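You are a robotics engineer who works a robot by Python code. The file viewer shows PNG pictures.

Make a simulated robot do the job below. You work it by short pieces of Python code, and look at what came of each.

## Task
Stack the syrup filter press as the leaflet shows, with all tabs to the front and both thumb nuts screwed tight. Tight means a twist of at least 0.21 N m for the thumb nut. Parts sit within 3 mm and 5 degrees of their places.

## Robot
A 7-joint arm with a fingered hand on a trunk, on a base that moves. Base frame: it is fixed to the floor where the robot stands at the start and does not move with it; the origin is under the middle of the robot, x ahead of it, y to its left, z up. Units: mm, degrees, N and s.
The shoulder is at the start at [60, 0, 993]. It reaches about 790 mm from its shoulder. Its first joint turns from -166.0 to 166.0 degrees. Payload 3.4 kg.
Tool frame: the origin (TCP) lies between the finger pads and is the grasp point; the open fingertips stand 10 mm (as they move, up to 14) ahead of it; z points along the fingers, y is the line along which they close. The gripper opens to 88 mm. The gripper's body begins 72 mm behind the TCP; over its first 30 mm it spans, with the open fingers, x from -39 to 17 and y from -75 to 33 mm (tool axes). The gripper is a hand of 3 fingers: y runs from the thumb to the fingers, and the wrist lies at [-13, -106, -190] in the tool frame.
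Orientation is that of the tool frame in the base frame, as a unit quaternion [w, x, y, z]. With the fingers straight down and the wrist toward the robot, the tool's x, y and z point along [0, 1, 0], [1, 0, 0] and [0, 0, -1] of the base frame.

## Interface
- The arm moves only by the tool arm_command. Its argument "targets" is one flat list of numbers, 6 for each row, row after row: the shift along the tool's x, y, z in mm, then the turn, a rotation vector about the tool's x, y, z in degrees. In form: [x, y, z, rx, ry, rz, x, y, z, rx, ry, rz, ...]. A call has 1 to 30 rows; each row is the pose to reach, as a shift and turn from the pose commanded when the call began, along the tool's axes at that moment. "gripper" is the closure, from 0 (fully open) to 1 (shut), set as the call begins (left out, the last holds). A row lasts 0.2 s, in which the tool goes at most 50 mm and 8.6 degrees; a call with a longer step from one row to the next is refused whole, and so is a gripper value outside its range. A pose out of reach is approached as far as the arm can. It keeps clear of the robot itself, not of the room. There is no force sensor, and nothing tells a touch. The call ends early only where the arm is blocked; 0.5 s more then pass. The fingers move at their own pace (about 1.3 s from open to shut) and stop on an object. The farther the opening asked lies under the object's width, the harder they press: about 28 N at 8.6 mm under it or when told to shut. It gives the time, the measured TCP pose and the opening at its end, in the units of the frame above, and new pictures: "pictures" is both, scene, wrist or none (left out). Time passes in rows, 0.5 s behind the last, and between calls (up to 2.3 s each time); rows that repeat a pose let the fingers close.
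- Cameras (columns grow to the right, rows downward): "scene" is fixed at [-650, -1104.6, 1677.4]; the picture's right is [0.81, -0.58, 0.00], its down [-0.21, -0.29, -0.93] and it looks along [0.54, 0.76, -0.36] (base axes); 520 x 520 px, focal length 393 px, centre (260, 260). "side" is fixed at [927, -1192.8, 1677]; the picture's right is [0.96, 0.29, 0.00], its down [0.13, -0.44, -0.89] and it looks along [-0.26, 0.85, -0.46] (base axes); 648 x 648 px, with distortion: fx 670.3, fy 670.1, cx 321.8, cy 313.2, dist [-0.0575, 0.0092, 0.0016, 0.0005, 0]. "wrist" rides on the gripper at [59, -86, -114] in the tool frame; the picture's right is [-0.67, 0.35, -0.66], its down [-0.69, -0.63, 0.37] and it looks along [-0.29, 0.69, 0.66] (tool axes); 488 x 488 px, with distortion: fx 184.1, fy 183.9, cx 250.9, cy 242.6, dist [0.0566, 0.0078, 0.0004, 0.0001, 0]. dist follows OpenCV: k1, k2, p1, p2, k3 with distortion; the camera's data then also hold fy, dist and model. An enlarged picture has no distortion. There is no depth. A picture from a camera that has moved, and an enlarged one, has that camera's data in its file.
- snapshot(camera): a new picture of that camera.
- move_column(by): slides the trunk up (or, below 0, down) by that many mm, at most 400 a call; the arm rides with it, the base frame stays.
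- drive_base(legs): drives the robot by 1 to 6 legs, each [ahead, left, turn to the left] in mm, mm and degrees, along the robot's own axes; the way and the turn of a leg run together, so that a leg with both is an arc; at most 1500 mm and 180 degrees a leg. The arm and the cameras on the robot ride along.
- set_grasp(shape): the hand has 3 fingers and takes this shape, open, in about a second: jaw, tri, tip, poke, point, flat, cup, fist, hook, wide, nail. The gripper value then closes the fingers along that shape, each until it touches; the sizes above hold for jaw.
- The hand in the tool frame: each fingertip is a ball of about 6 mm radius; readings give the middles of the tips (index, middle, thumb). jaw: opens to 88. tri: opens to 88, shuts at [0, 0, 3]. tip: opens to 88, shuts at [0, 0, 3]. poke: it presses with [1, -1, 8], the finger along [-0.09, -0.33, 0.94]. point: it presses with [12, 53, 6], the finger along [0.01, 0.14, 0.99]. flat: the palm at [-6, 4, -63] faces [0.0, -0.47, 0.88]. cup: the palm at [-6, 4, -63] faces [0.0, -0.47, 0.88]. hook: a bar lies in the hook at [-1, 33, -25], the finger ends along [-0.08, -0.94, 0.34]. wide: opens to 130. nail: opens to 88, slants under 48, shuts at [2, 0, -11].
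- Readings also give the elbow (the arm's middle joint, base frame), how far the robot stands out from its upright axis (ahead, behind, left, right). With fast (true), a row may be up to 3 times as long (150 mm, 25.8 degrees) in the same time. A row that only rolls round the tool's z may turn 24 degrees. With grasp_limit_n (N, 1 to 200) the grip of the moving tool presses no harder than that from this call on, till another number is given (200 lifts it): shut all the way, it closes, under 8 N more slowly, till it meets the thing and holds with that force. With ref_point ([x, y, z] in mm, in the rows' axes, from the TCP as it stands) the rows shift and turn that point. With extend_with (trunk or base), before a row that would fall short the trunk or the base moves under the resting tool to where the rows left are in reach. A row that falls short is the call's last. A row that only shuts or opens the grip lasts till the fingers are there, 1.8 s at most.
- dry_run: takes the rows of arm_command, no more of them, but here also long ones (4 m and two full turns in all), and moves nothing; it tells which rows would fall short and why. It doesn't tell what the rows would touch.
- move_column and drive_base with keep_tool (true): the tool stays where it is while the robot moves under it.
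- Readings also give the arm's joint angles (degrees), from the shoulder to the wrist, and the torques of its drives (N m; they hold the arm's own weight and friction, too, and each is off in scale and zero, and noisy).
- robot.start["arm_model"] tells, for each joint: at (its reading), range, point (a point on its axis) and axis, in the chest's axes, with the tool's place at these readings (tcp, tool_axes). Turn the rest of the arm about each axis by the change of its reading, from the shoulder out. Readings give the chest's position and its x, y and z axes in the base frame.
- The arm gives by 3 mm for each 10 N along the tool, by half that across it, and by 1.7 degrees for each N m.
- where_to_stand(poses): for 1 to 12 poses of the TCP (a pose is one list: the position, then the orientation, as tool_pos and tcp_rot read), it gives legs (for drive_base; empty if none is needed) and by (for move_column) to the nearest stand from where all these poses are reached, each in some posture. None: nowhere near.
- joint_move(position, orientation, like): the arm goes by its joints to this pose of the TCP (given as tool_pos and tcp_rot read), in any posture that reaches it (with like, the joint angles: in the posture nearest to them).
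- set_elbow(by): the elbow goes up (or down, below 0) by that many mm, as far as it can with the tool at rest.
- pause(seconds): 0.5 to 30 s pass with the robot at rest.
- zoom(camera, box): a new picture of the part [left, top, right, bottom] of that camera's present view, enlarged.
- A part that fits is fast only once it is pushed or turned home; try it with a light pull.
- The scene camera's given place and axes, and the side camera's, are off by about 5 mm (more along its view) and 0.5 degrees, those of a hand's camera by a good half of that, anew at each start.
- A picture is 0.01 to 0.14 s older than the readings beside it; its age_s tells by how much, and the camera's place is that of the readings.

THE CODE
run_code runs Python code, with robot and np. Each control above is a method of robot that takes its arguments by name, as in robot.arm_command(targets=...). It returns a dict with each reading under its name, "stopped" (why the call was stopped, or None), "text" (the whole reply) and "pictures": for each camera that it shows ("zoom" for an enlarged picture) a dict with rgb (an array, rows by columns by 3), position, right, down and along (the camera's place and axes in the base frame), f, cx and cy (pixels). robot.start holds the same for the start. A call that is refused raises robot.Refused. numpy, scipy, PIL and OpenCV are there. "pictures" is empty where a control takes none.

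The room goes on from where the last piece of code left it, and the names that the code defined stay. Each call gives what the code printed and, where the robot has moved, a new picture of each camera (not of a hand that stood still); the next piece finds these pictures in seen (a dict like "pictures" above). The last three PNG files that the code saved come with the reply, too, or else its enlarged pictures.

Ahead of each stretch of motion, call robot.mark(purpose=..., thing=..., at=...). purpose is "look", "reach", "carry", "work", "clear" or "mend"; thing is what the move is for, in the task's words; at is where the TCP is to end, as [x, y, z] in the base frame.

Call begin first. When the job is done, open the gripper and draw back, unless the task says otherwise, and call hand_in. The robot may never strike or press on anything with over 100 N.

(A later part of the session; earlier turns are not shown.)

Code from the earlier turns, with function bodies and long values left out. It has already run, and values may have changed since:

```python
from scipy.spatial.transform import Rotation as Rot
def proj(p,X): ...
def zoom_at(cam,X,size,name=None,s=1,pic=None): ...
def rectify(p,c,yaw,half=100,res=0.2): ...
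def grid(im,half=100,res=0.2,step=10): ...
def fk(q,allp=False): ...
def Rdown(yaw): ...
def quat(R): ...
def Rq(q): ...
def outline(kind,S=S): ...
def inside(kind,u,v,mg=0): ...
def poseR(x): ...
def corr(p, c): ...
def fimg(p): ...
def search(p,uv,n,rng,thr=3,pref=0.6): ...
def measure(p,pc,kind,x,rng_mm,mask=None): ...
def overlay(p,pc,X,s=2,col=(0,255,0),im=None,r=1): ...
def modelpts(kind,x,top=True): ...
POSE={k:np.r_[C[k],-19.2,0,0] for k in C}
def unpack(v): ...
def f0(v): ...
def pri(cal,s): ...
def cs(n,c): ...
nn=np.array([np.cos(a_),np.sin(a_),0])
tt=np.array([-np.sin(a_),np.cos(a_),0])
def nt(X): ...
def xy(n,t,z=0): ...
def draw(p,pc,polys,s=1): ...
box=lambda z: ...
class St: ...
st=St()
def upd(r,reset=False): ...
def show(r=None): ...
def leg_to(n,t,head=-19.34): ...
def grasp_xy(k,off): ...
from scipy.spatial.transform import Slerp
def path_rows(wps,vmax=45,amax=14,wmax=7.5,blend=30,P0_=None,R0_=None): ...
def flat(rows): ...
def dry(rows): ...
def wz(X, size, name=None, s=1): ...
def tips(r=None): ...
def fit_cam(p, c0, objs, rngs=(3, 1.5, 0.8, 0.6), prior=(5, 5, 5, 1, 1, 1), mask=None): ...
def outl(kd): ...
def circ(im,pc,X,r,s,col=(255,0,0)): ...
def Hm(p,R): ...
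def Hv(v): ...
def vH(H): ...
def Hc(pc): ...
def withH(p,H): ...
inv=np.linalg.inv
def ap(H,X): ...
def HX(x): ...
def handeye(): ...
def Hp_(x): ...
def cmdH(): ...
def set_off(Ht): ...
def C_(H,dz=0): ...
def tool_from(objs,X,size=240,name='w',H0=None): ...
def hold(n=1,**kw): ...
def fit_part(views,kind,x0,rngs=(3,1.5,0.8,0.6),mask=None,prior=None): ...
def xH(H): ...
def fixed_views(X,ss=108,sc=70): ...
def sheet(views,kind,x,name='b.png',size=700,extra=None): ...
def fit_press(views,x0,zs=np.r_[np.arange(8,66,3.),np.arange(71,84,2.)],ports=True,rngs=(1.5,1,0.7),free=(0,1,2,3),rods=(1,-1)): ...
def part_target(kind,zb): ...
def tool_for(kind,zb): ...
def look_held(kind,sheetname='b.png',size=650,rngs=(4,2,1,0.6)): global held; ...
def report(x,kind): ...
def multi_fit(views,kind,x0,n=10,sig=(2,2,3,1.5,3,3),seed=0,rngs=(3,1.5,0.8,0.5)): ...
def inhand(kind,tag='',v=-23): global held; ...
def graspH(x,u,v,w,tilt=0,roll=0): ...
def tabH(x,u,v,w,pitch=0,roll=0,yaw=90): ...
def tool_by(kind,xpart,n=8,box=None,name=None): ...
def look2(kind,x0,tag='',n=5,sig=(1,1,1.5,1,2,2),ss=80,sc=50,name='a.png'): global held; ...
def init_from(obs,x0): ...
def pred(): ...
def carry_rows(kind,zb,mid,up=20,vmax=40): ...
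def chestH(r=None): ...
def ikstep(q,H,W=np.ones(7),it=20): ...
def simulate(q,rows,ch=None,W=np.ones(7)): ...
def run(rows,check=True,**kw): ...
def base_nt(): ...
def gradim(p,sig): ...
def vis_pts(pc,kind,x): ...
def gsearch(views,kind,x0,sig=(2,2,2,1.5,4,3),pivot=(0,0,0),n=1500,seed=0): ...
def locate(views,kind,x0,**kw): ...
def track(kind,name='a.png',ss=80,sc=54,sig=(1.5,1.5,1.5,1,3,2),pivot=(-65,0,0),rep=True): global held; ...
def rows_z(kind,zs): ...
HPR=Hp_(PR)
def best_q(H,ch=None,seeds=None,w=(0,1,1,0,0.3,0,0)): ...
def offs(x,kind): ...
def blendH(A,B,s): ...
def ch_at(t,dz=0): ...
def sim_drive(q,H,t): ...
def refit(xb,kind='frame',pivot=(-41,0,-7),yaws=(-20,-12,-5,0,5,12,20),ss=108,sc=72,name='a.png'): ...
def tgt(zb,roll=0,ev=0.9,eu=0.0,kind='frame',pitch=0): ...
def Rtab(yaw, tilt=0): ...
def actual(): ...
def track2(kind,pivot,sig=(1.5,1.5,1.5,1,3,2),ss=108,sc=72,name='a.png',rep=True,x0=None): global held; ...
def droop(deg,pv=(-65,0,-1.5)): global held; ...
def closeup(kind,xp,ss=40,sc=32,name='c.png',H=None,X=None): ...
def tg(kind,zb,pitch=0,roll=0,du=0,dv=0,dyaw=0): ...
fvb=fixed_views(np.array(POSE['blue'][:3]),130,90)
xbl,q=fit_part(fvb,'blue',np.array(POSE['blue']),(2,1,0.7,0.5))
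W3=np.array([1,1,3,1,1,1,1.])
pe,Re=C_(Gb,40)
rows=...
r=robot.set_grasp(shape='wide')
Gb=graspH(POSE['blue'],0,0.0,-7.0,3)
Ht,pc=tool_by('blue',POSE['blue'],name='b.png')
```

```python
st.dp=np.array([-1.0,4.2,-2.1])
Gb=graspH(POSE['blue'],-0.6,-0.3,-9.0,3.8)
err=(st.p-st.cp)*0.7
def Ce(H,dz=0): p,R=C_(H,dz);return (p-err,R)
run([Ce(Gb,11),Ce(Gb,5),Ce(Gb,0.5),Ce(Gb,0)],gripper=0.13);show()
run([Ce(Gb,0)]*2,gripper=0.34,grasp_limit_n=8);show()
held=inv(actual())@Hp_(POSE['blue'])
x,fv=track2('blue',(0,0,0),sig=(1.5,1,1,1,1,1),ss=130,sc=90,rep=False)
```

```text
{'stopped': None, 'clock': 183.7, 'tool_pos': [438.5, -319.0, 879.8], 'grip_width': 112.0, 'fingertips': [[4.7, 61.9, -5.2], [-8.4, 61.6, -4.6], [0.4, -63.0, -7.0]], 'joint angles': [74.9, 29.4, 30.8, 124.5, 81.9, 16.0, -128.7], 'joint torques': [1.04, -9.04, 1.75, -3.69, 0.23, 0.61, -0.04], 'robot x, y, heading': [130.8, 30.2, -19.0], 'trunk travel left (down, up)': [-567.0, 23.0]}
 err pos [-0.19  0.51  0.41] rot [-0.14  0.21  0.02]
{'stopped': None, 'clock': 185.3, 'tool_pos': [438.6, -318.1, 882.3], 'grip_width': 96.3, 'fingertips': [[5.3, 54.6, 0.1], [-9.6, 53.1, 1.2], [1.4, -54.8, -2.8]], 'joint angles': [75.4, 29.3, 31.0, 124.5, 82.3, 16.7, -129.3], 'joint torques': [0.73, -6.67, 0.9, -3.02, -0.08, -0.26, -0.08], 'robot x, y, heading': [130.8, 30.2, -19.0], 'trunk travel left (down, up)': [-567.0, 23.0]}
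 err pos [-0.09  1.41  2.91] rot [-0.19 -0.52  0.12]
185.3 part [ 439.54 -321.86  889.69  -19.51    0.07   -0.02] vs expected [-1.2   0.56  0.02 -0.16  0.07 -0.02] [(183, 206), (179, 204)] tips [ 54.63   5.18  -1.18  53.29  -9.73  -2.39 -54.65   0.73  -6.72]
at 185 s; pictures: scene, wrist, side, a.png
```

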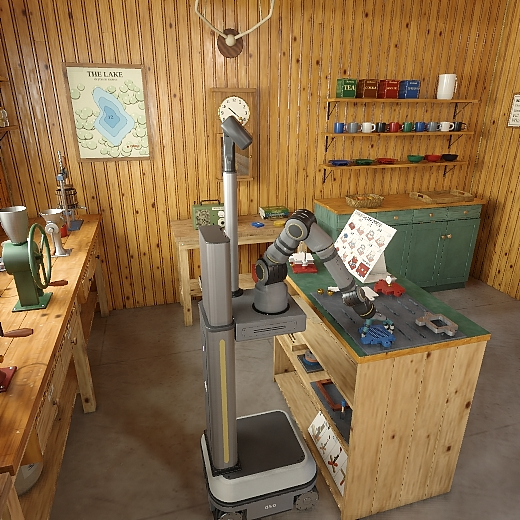

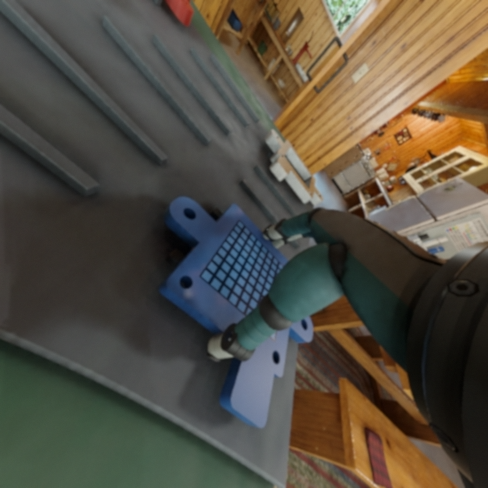

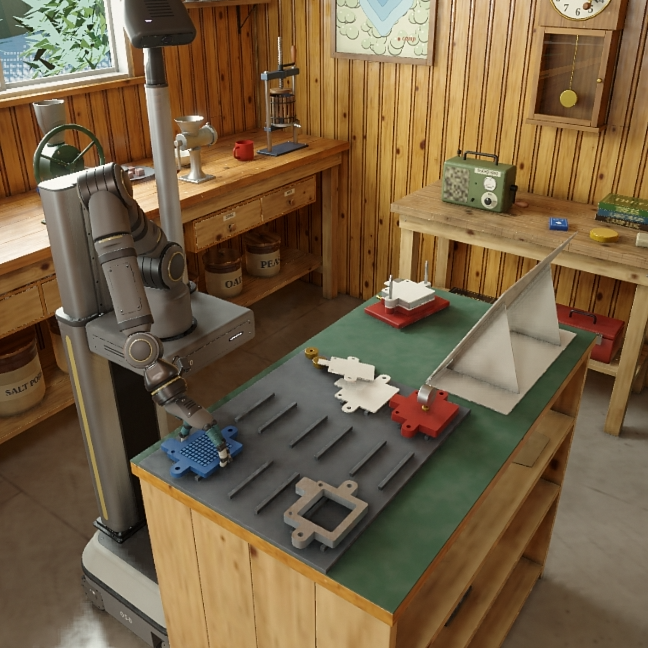

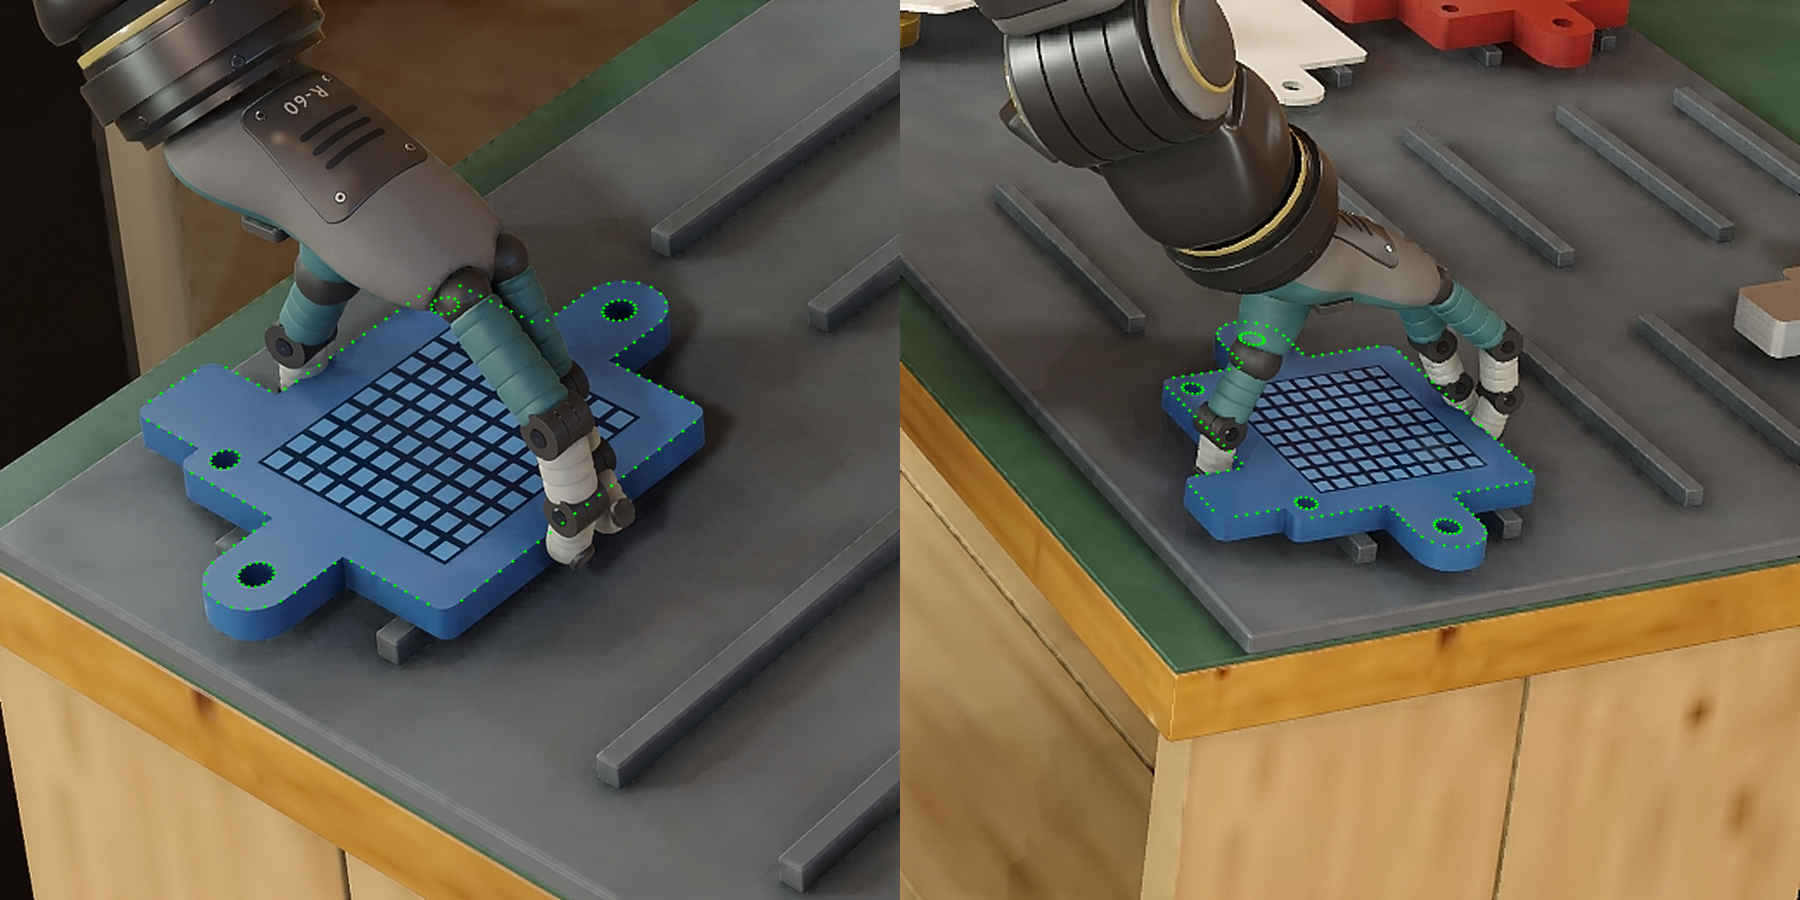

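```python
Ht,pc=tool_by('blue',x,name='b.png')
print(ap(inv(Hp_(x))@Ht,st.r['fingertips']))
fvt=closeup('blue',x,32,26,H=actual(),X=ap(Ht,st.r['fingertips'][2])+[0,0,8])
fvf=closeup('blue',x,32,26,name='a.png',H=actual(),X=ap(Ht,st.r['fingertips'][1])+[0,0,8])
```

```text
fit [(148, 171)] offset [-1.5   3.2  -4.16] [ 0.2   0.65 -0.24]
[[ 55.3    5.09  -1.91]
 [ 54.    -9.82  -3.13]
 [-53.96   0.43  -7.69]]
at 185 s; pictures: b.png, c.png, a.png
```

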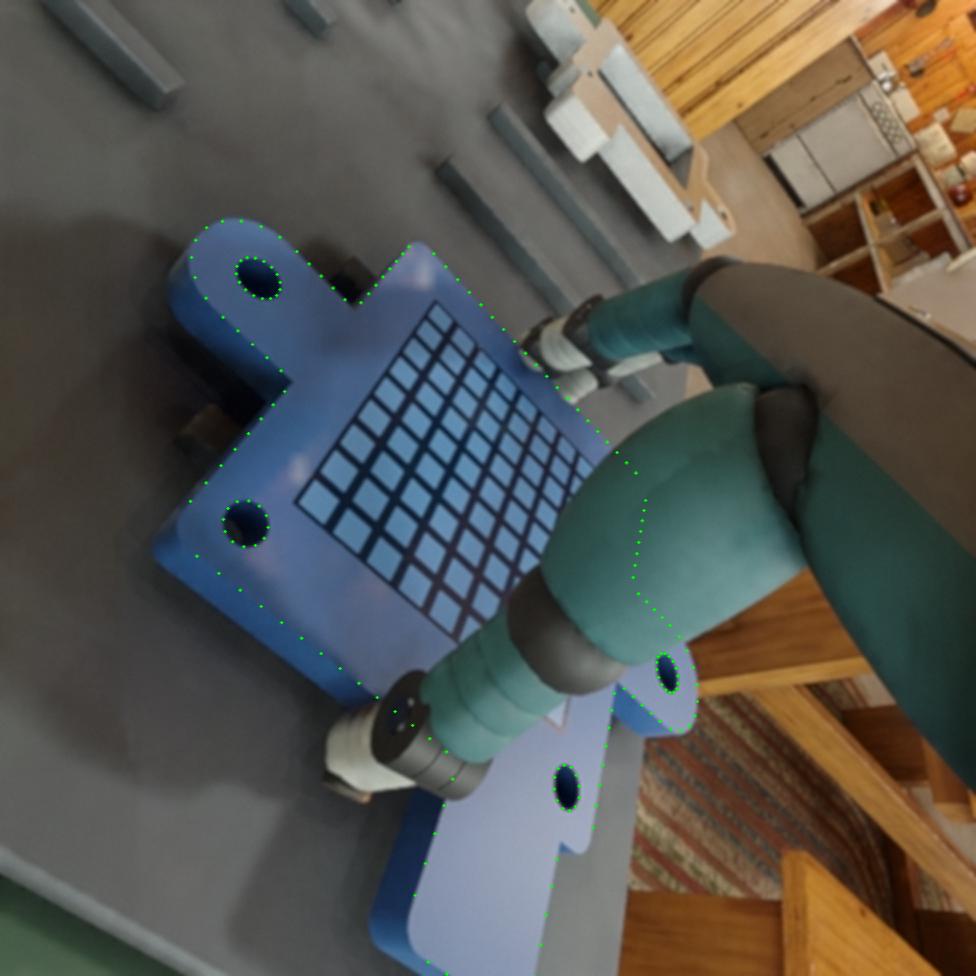

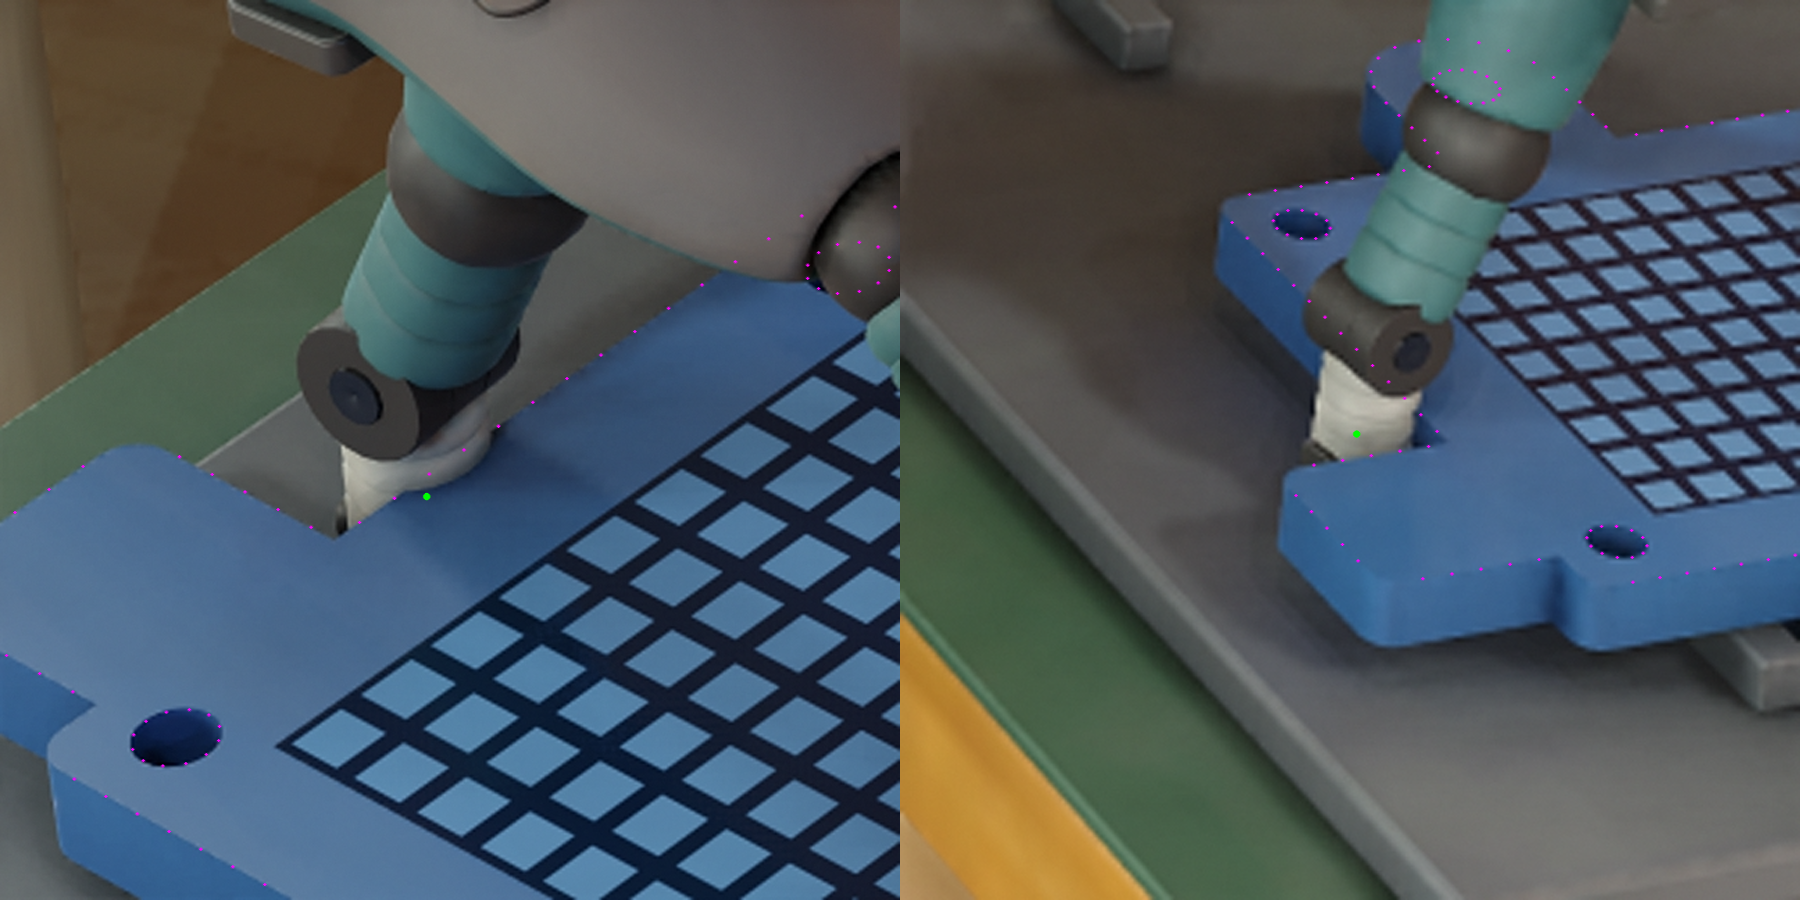

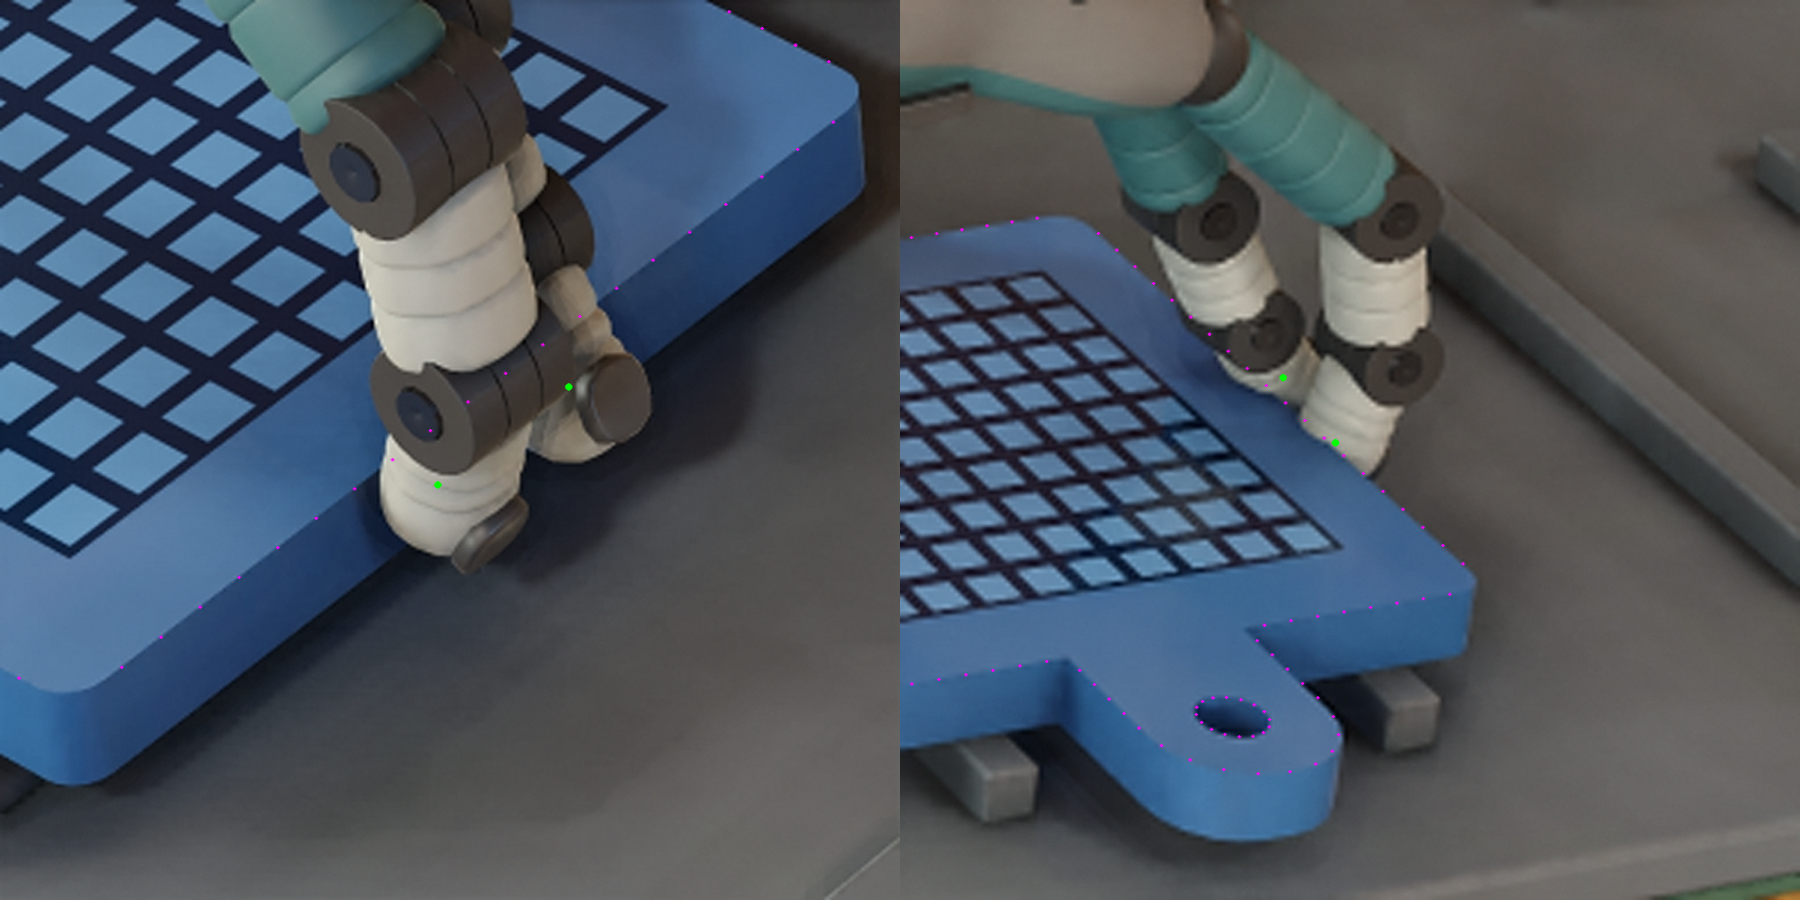

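```python
POSE['blue']=x*[1,1,1,1,0,0];POSE['blue'][2]=889.67
Gb=graspH(POSE['blue'],-1.2,-0.3,-11.3,1.8)
err=np.array([-0.1,0.7,-0.2])
run([(st.cp+[0,0,1.5],st.cR),Ce(Gb,1),Ce(Gb,0)],gripper=0.165);show()
print(ap(inv(Hp_(POSE['blue']))@actual(),st.r['fingertips']))
fvf=closeup('blue',POSE['blue'],90,66,name='a.png')
```

```text
{'stopped': None, 'clock': 186.4, 'tool_pos': [437.0, -315.9, 877.4], 'grip_width': 109.1, 'fingertips': [[4.3, 62.0, -5.2], [-8.8, 60.9, -2.8], [-0.6, -60.2, -4.0]], 'joint angles': [72.2, 29.0, 28.5, 123.8, 76.9, 15.7, -122.2], 'joint torques': [0.45, -8.74, 1.32, -3.99, 0.08, 0.4, 0.05], 'robot x, y, heading': [130.8, 30.2, -19.0], 'trunk travel left (down, up)': [-567.0, 23.0]}
 err pos [-0.41  2.34  0.93] rot [ 0.11 -0.19 -0.12]
[[ 59.76   5.29  -2.86]
 [ 58.71  -7.8   -5.33]
 [-62.34   0.67  -8.22]]
at 186 s; pictures: scene, wrist, side, a.png
```

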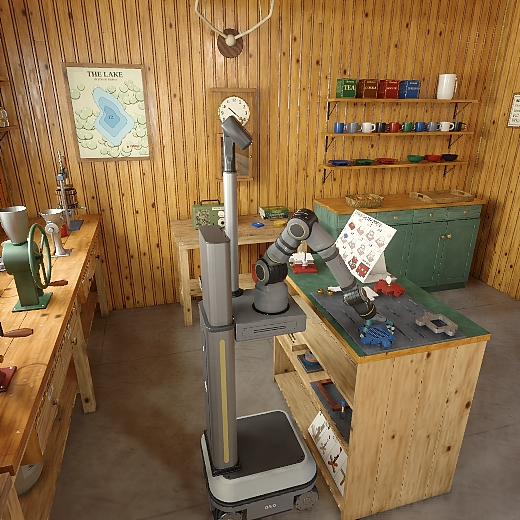

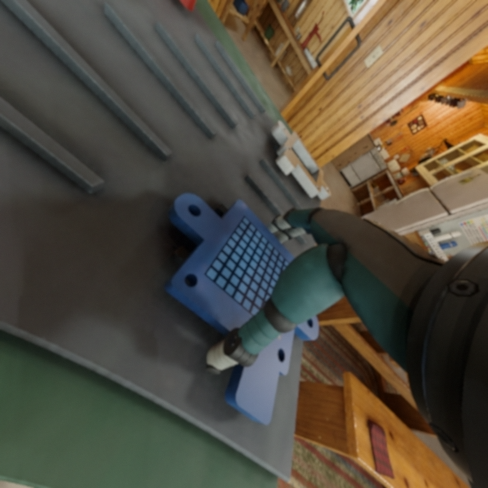

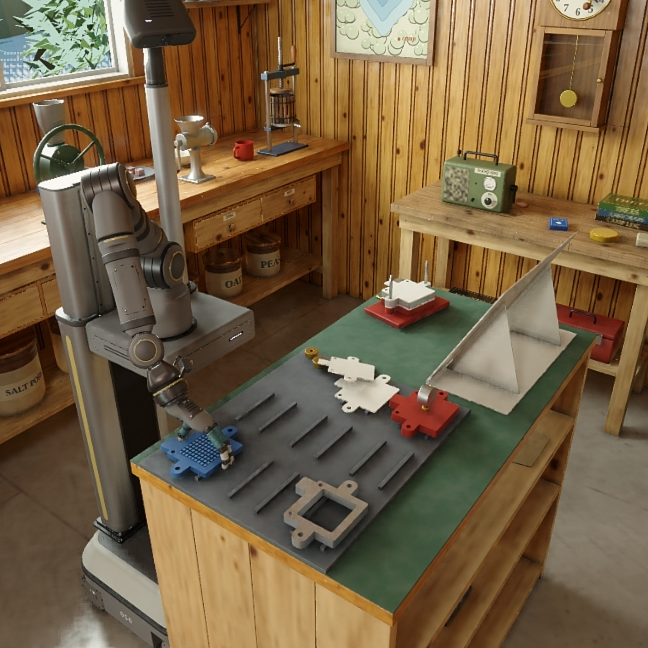

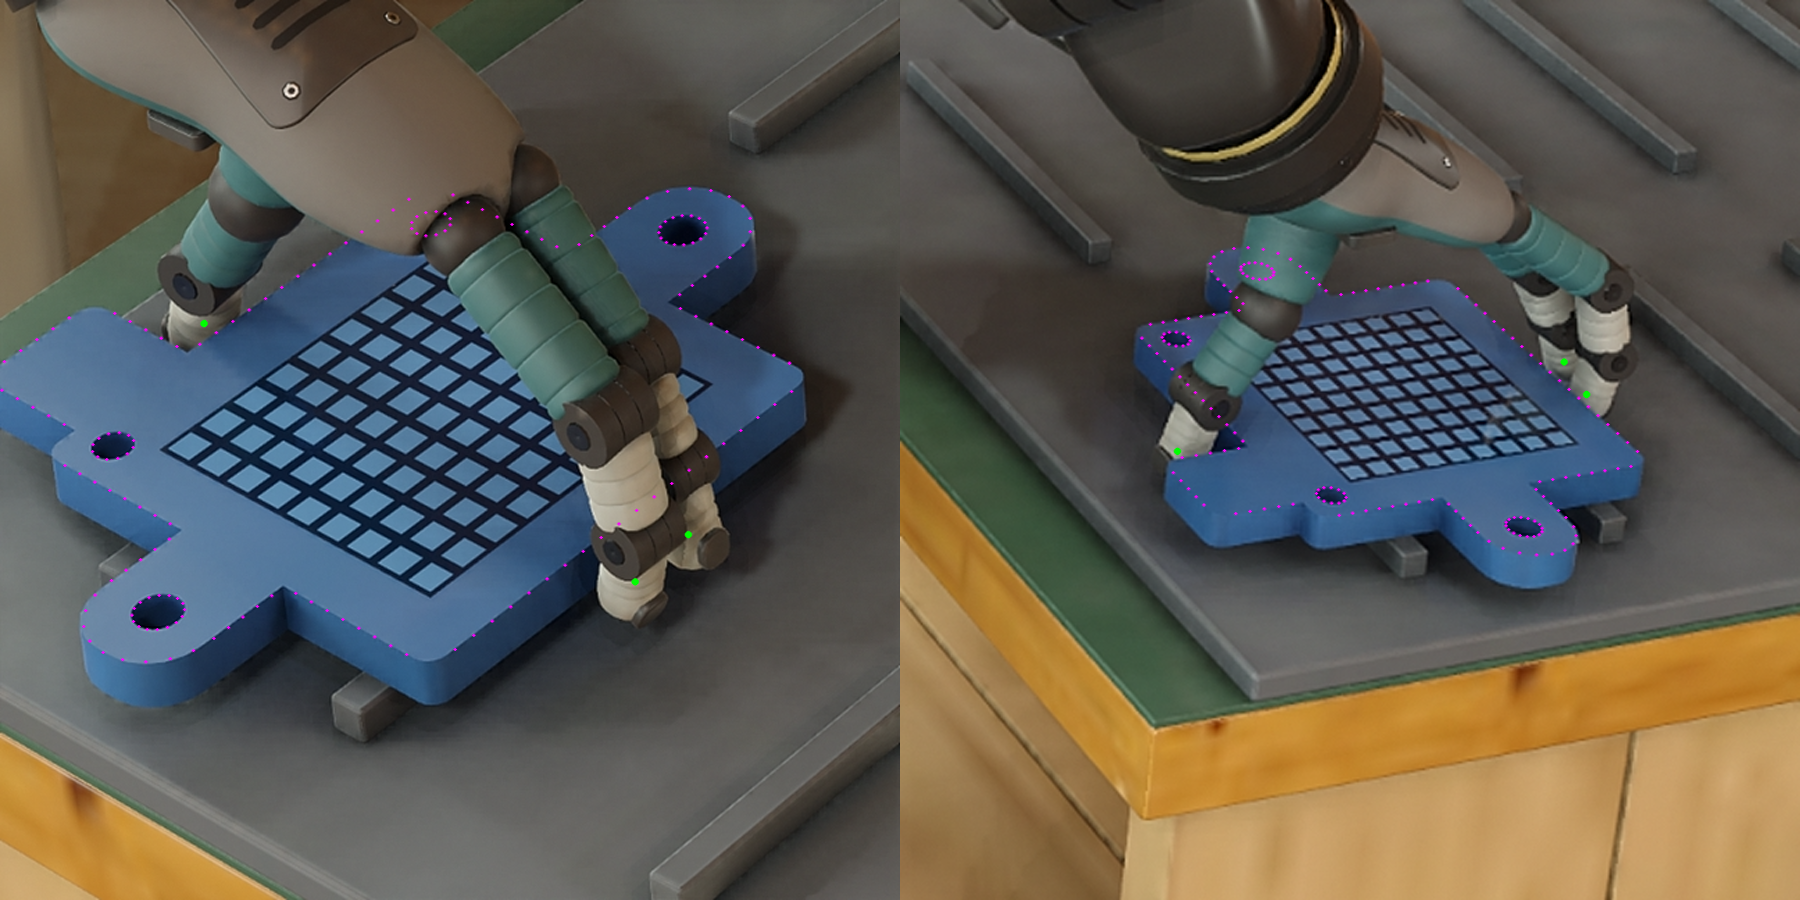

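```python
p0,R0=st.cp.copy(),st.cR.copy()
run([(p0+[0,0,0.3],R0),(p0+[0,0,1.5],R0),(p0+[0,0,3],R0),(p0+[0,0,4],R0)],gripper=0.34,grasp_limit_n=8);show()
held=inv(actual())@Hp_(POSE['blue'])
x,fv=track2('blue',(0,0,0),sig=(1.5,1,1,1,1,1),ss=130,sc=90,rep=False,name=None)
fvf=closeup('blue',x,90,66,name='b.png')
```

```text
{'stopped': None, 'clock': 188.1, 'tool_pos': [438.2, -318.2, 879.0], 'grip_width': 100.3, 'fingertips': [[5.1, 55.4, -2.3], [-8.6, 54.8, 0.0], [-0.5, -54.1, -1.2]], 'joint angles': [71.6, 28.3, 28.1, 123.9, 75.9, 16.1, -120.7], 'joint torques': [0.87, -9.76, 1.57, -4.64, 0.18, 0.75, 0.08], 'robot x, y, heading': [130.8, 30.2, -19.0], 'trunk travel left (down, up)': [-567.0, 23.0]}
 err pos [ 0.79  0.04 -1.47] rot [ 0.11 -0.19 -0.12]
188.1 part [ 440.19 -321.3   892.16  -19.67    0.66   -0.16] vs expected [ 0.65  0.56  2.49 -0.17  0.66 -0.16] [(181, 197), (174, 194)] tips [ 54.8    3.78  -6.22  54.31  -9.91  -8.63 -54.53  -1.87 -12.34]
at 188 s; pictures: scene, wrist, side, b.png
```

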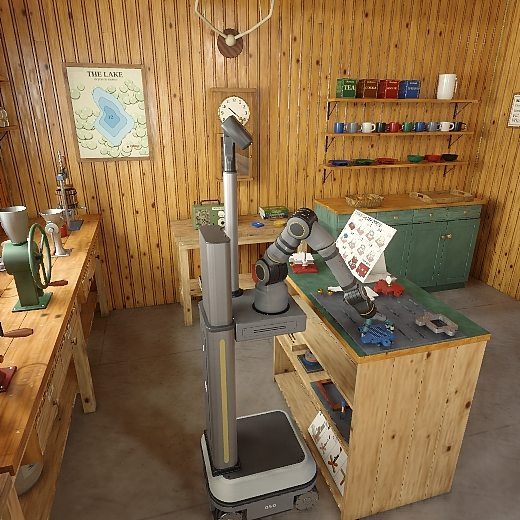

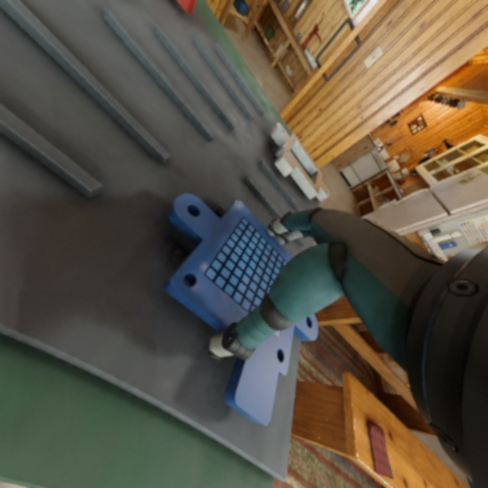

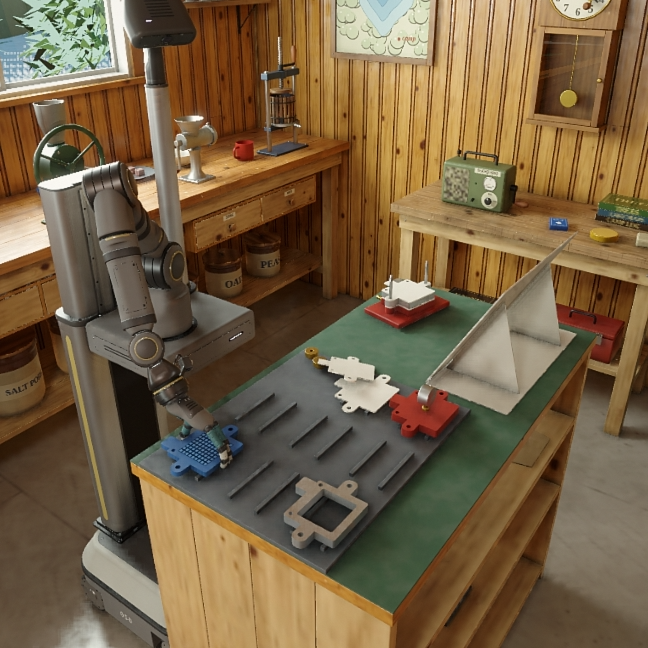

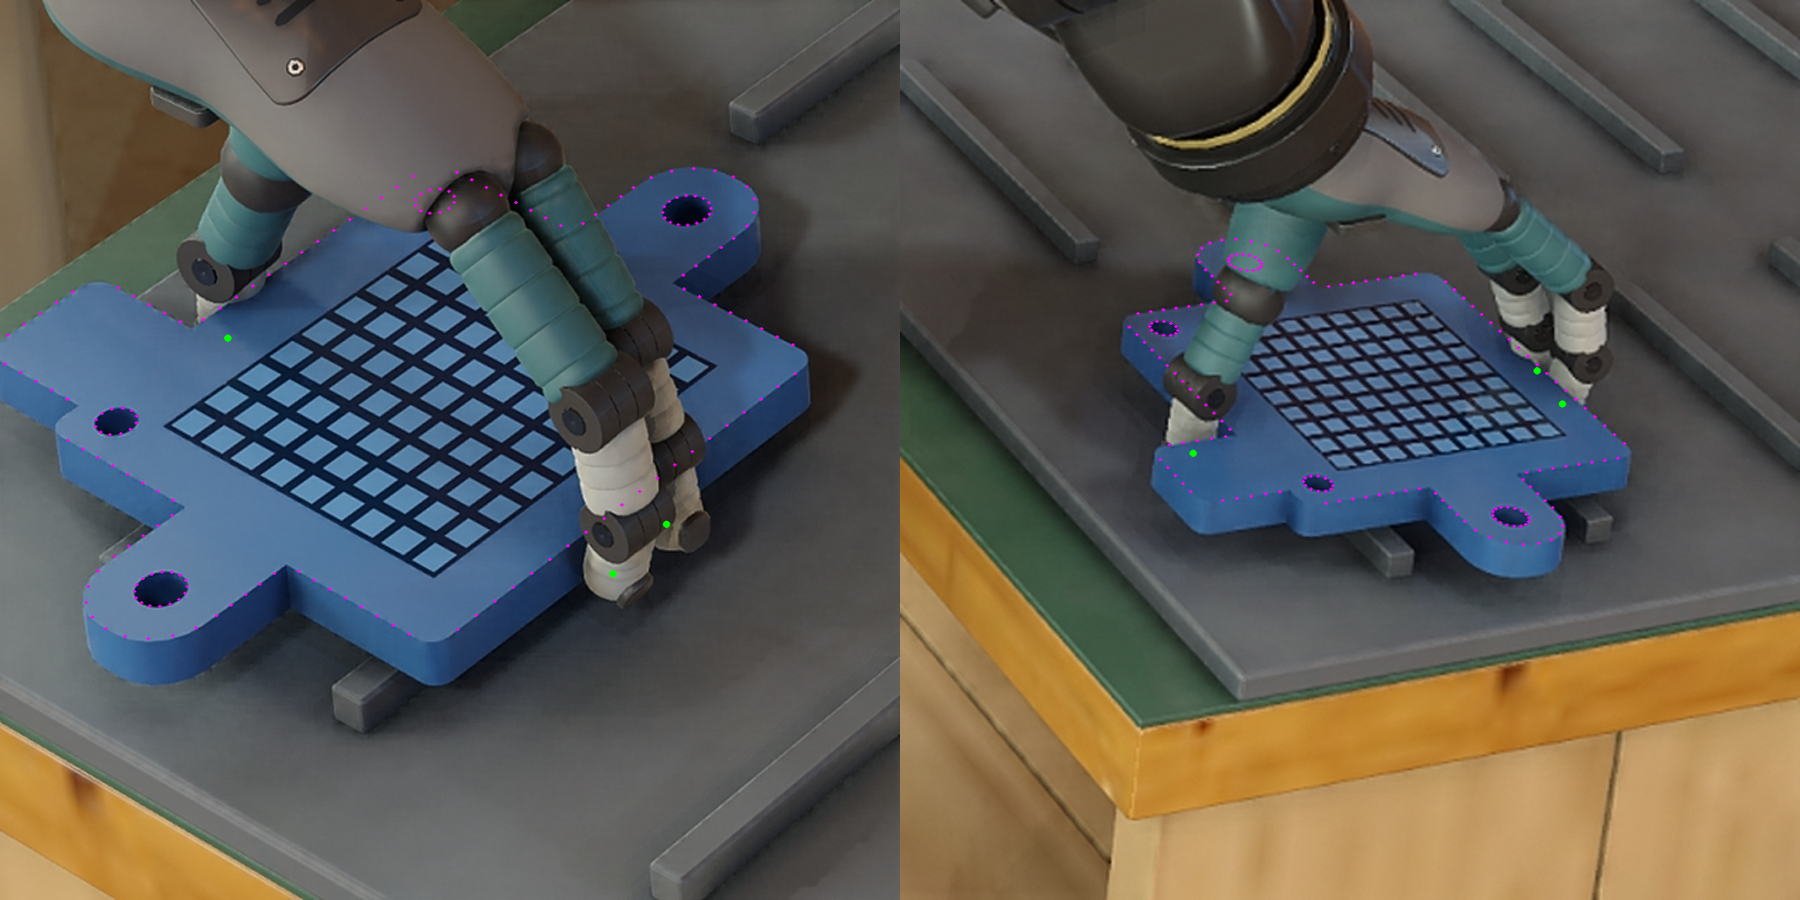

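```python
robot.mark(purpose='carry',thing='blue plate',at=[float(a) for a in C_(tool_for('blue',22))[0]])
h_a=held.copy();t_a=st.r['clock']
p0,R0=st.cp.copy(),st.cR.copy()
run([(p0+[0,0,8],R0),(p0+[0,0,22],R0),(p0+[0,0,30],R0)])
def drive(t,n=114,**kw):
    e=st.p-st.cp;eR=st.R.T@st.cR
    r=robot.drive_base(legs=[leg_to(n,t)],**kw);upd(r,True);st.cp=st.p-e;st.cR=st.R@eR
    print('base',base_nt(),r['robot x, y, heading'],r['stopped']);return r
drive(165);show()
x,fv=track2('blue',(0,0,0),sig=(2,2,2,1,2,1.5),ss=130,sc=90,rep=False)
print('slip',st.r['clock']-t_a,xH(inv(h_a)@held))
```

```text
base [114.89 162.73   0.  ] [162.3, 115.5, -19.4] None
{'stopped': None, 'clock': 190.6, 'tool_pos': [468.0, -231.9, 909.6], 'grip_width': 100.2, 'fingertips': [[5.1, 55.4, -2.3], [-8.6, 54.8, 0.0], [-0.5, -54.1, -1.2]], 'joint angles': [68.2, 21.6, 24.2, 124.2, 67.4, 20.5, -108.5], 'joint torques': [0.71, -9.55, 1.32, -4.89, 0.4, 0.41, 0.02], 'robot x, y, heading': [162.3, 115.5, -19.4], 'trunk travel left (down, up)': [-567.0, 23.0]}
 err pos [-0.61  0.54 -0.87] rot [ 0.11 -0.19 -0.12]
190.6 part [ 469.47 -235.46  922.18  -19.97    0.69   -0.19] vs expected [-0.54 -0.44 -0.58  0.02 -0.07 -0.1 ] [(187, 207), (171, 201)] tips [ 55.15   4.36  -5.7   54.66  -9.32  -8.13 -54.19  -1.24 -11.69]
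slip 2.5 [-0.35 -0.59 -0.59  0.02 -0.07 -0.1 ]
at 191 s; pictures: scene, wrist, side, a.png
```

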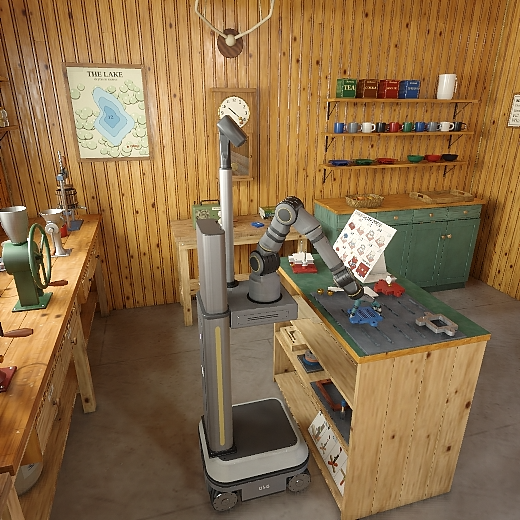

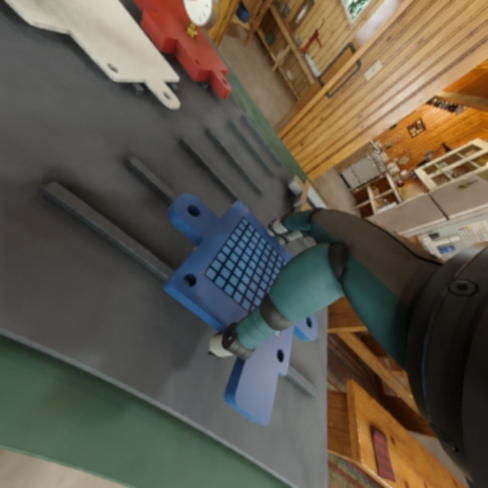

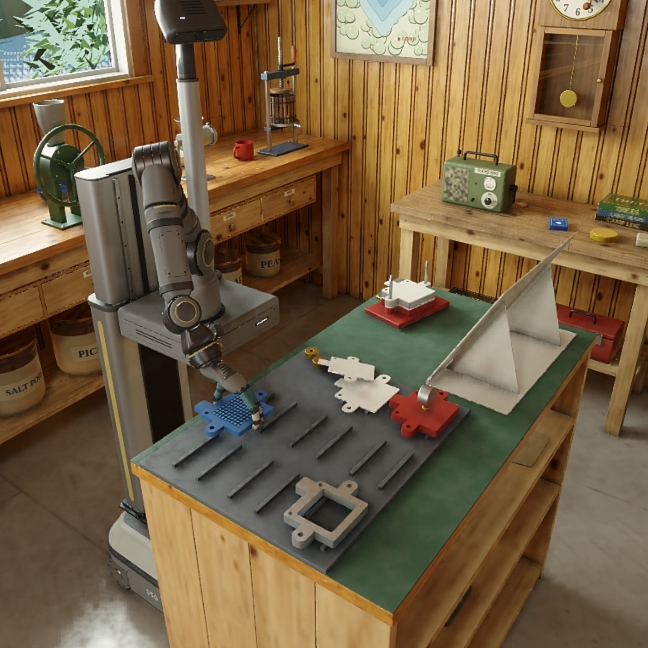

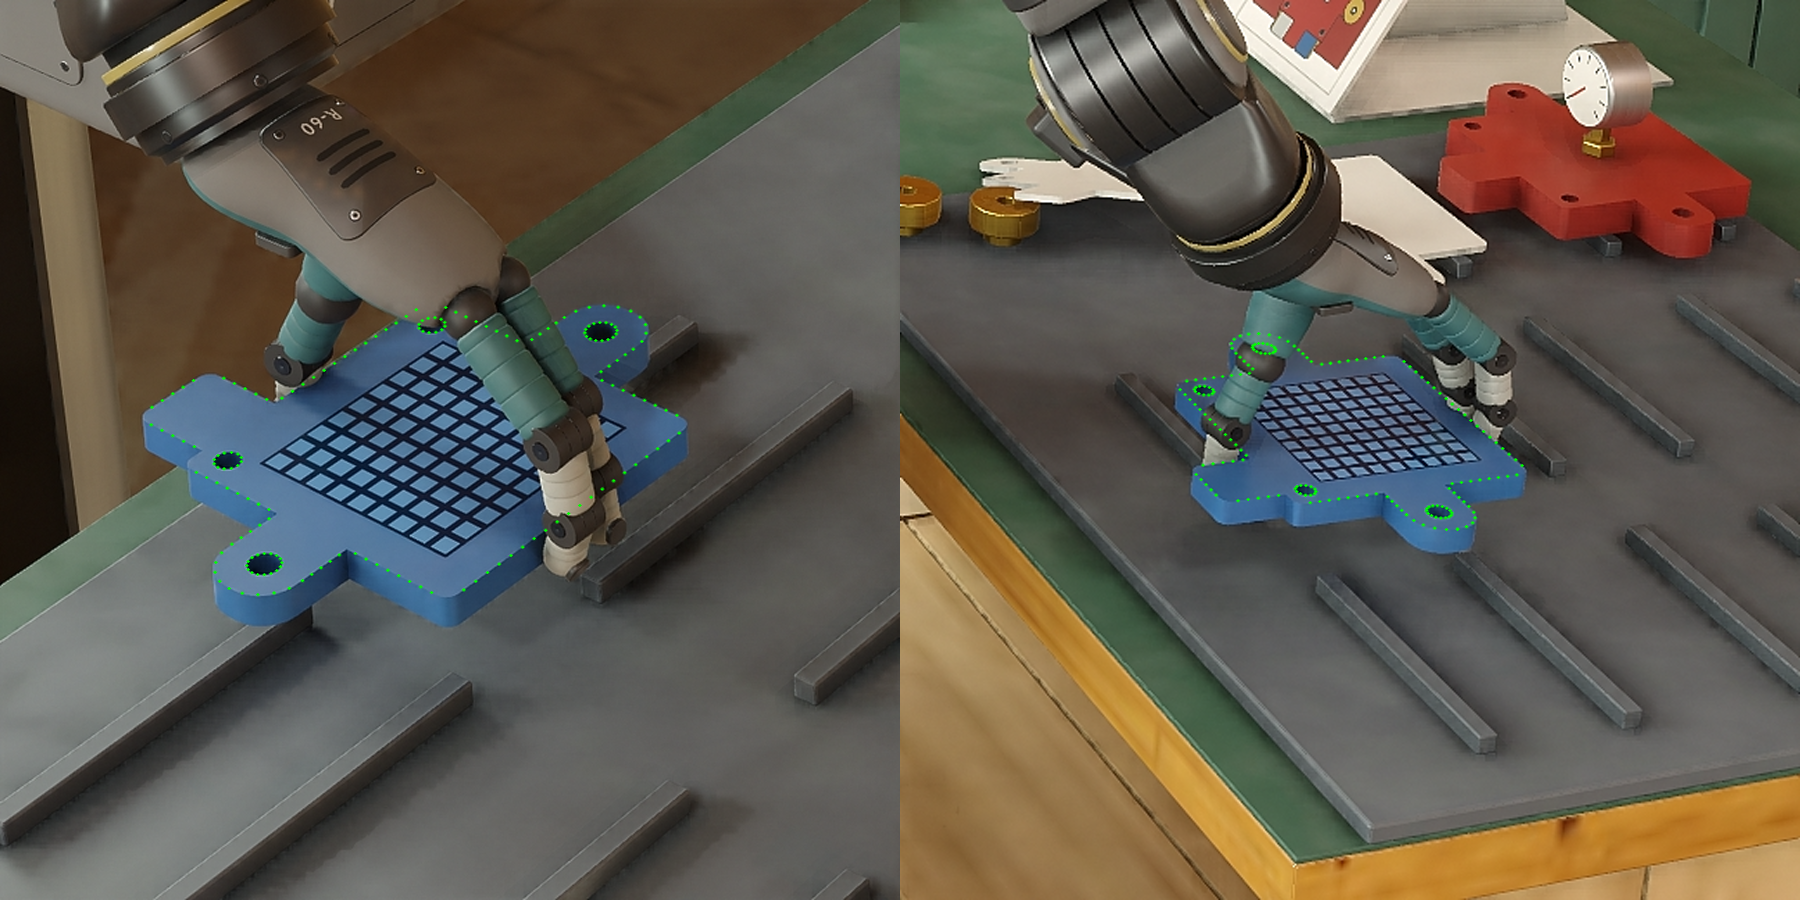

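```python
Hh=tool_for('blue',95);ph,Rh=C_(Hh);ph=ph-[0,1,0.5]
Rm=Slerp([0,1],Rot.from_matrix([st.cR,Rh]))
rows=path_rows([(xy(600,20,990),st.cR),(xy(660,200,1020),Rm(0.4).as_matrix()),(ph+[0,0,22]-100*tt+45*nn,Rm(0.9).as_matrix()),(ph+[0,0,18],Rh),(ph,Rh)],blend=70,amax=11,vmax=44)
sm=simulate(st.r['joint angles'],rows,W=W3);print(len(rows));print(sm[::2]);print(sm[-1])
print([np.round(ap(inv(HPR)@Hm(p-st.dp,R)@held,[0,81,-10])).tolist() for p,R in rows])
assert sm[:,7].max()<0.5 and sm[:,5].min()>15
run(rows);show()
h_a=held.copy()
x,fv=track2('blue',(0,0,0),sig=(2,2,2,1,2,1.5))
```

```text
21
[[  66.34   20.54   24.04  123.91   65.63   20.19 -104.94    0.  ]
 [  57.94   15.72   23.12  122.7    57.19   19.27  -88.03    0.  ]
 [  43.01   11.18   20.21  119.16   37.87   17.96  -56.81    0.  ]
 [  23.45    9.51   14.35  116.83    8.97   15.52  -15.17    0.  ]
 [   3.28   10.95    7.74  112.45  -21.21   19.12   26.52    0.  ]
 [ -11.96   11.56    5.83  111.17  -39.06   25.72   54.93    0.  ]
 [ -24.92   13.86    6.67  108.65  -47.99   34.78   74.39    0.  ]
 [ -36.16   20.09    8.26  100.64  -50.52   45.31   85.95    0.  ]
 [ -46.18   29.22    9.62   87.84  -50.55   56.13   92.56    0.  ]
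 [ -54.42   39.15   10.47   72.8   -50.03   65.65   95.2     0.  ]
 [ -56.01   42.64   10.36   70.59  -50.82   65.75   97.34    0.  ]]
[-56.01  42.64  10.36  70.59 -50.82  65.75  97.34   0.  ]
[[132.0, -555.0, 20.0], [141.0, -539.0, 32.0], [154.0, -517.0, 50.0], [171.0, -485.0, 72.0], [184.0, -450.0, 89.0], [193.0, -411.0, 101.0], [199.0, -370.0, 108.0], [205.0, -327.0, 115.0], [204.0, -287.0, 120.0], [195.0, -247.0, 122.0], [178.0, -210.0, 122.0], [157.0, -173.0, 121.0], [137.0, -136.0, 120.0], [116.0, -99.0, 119.0], [96.0, -63.0, 118.0], [75.0, -26.0, 117.0], [52.0, 9.0, 116.0], [28.0, 44.0, 114.0], [9.0, 69.0, 113.0], [1.0, 80.0, 105.0], [1.0, 80.0, 95.0]]
{'stopped': None, 'clock': 195.9, 'tool_pos': [685.7, 385.0, 991.9], 'grip_width': 100.8, 'fingertips': [[5.1, 55.4, -2.3], [-8.6, 54.8, 0.0], [0.2, -52.3, -1.0]], 'joint angles': [-62.0, 41.5, 0.9, 71.6, -44.5, 62.7, 95.2], 'joint torques': [0.63, -15.65, 0.07, -6.04, -0.86, 0.02, 0.05], 'robot x, y, heading': [162.3, 115.4, -19.4], 'trunk travel left (down, up)': [-567.0, 23.0]}
 err pos [-2.57 -1.03  1.53] rot [ 0.12 -0.33  0.12]
195.9 part [ 689.13  381.73 1002.56  -31.95   -0.16    0.76] vs expected [ 2.02  0.39 -1.93  0.16  0.06  0.49] [(178, 204), (167, 191)] tips [ 53.66   2.78  -3.73  53.13 -10.92  -6.04 -53.88  -1.86  -9.9 ]
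underside holes off the rods: L [ 0.07 -1.6  95.01] R [ 0.73 -1.59 93.2 ] ypr [ 0.28 -0.16  0.76]
at 196 s; pictures: scene, wrist, side, a.png
```

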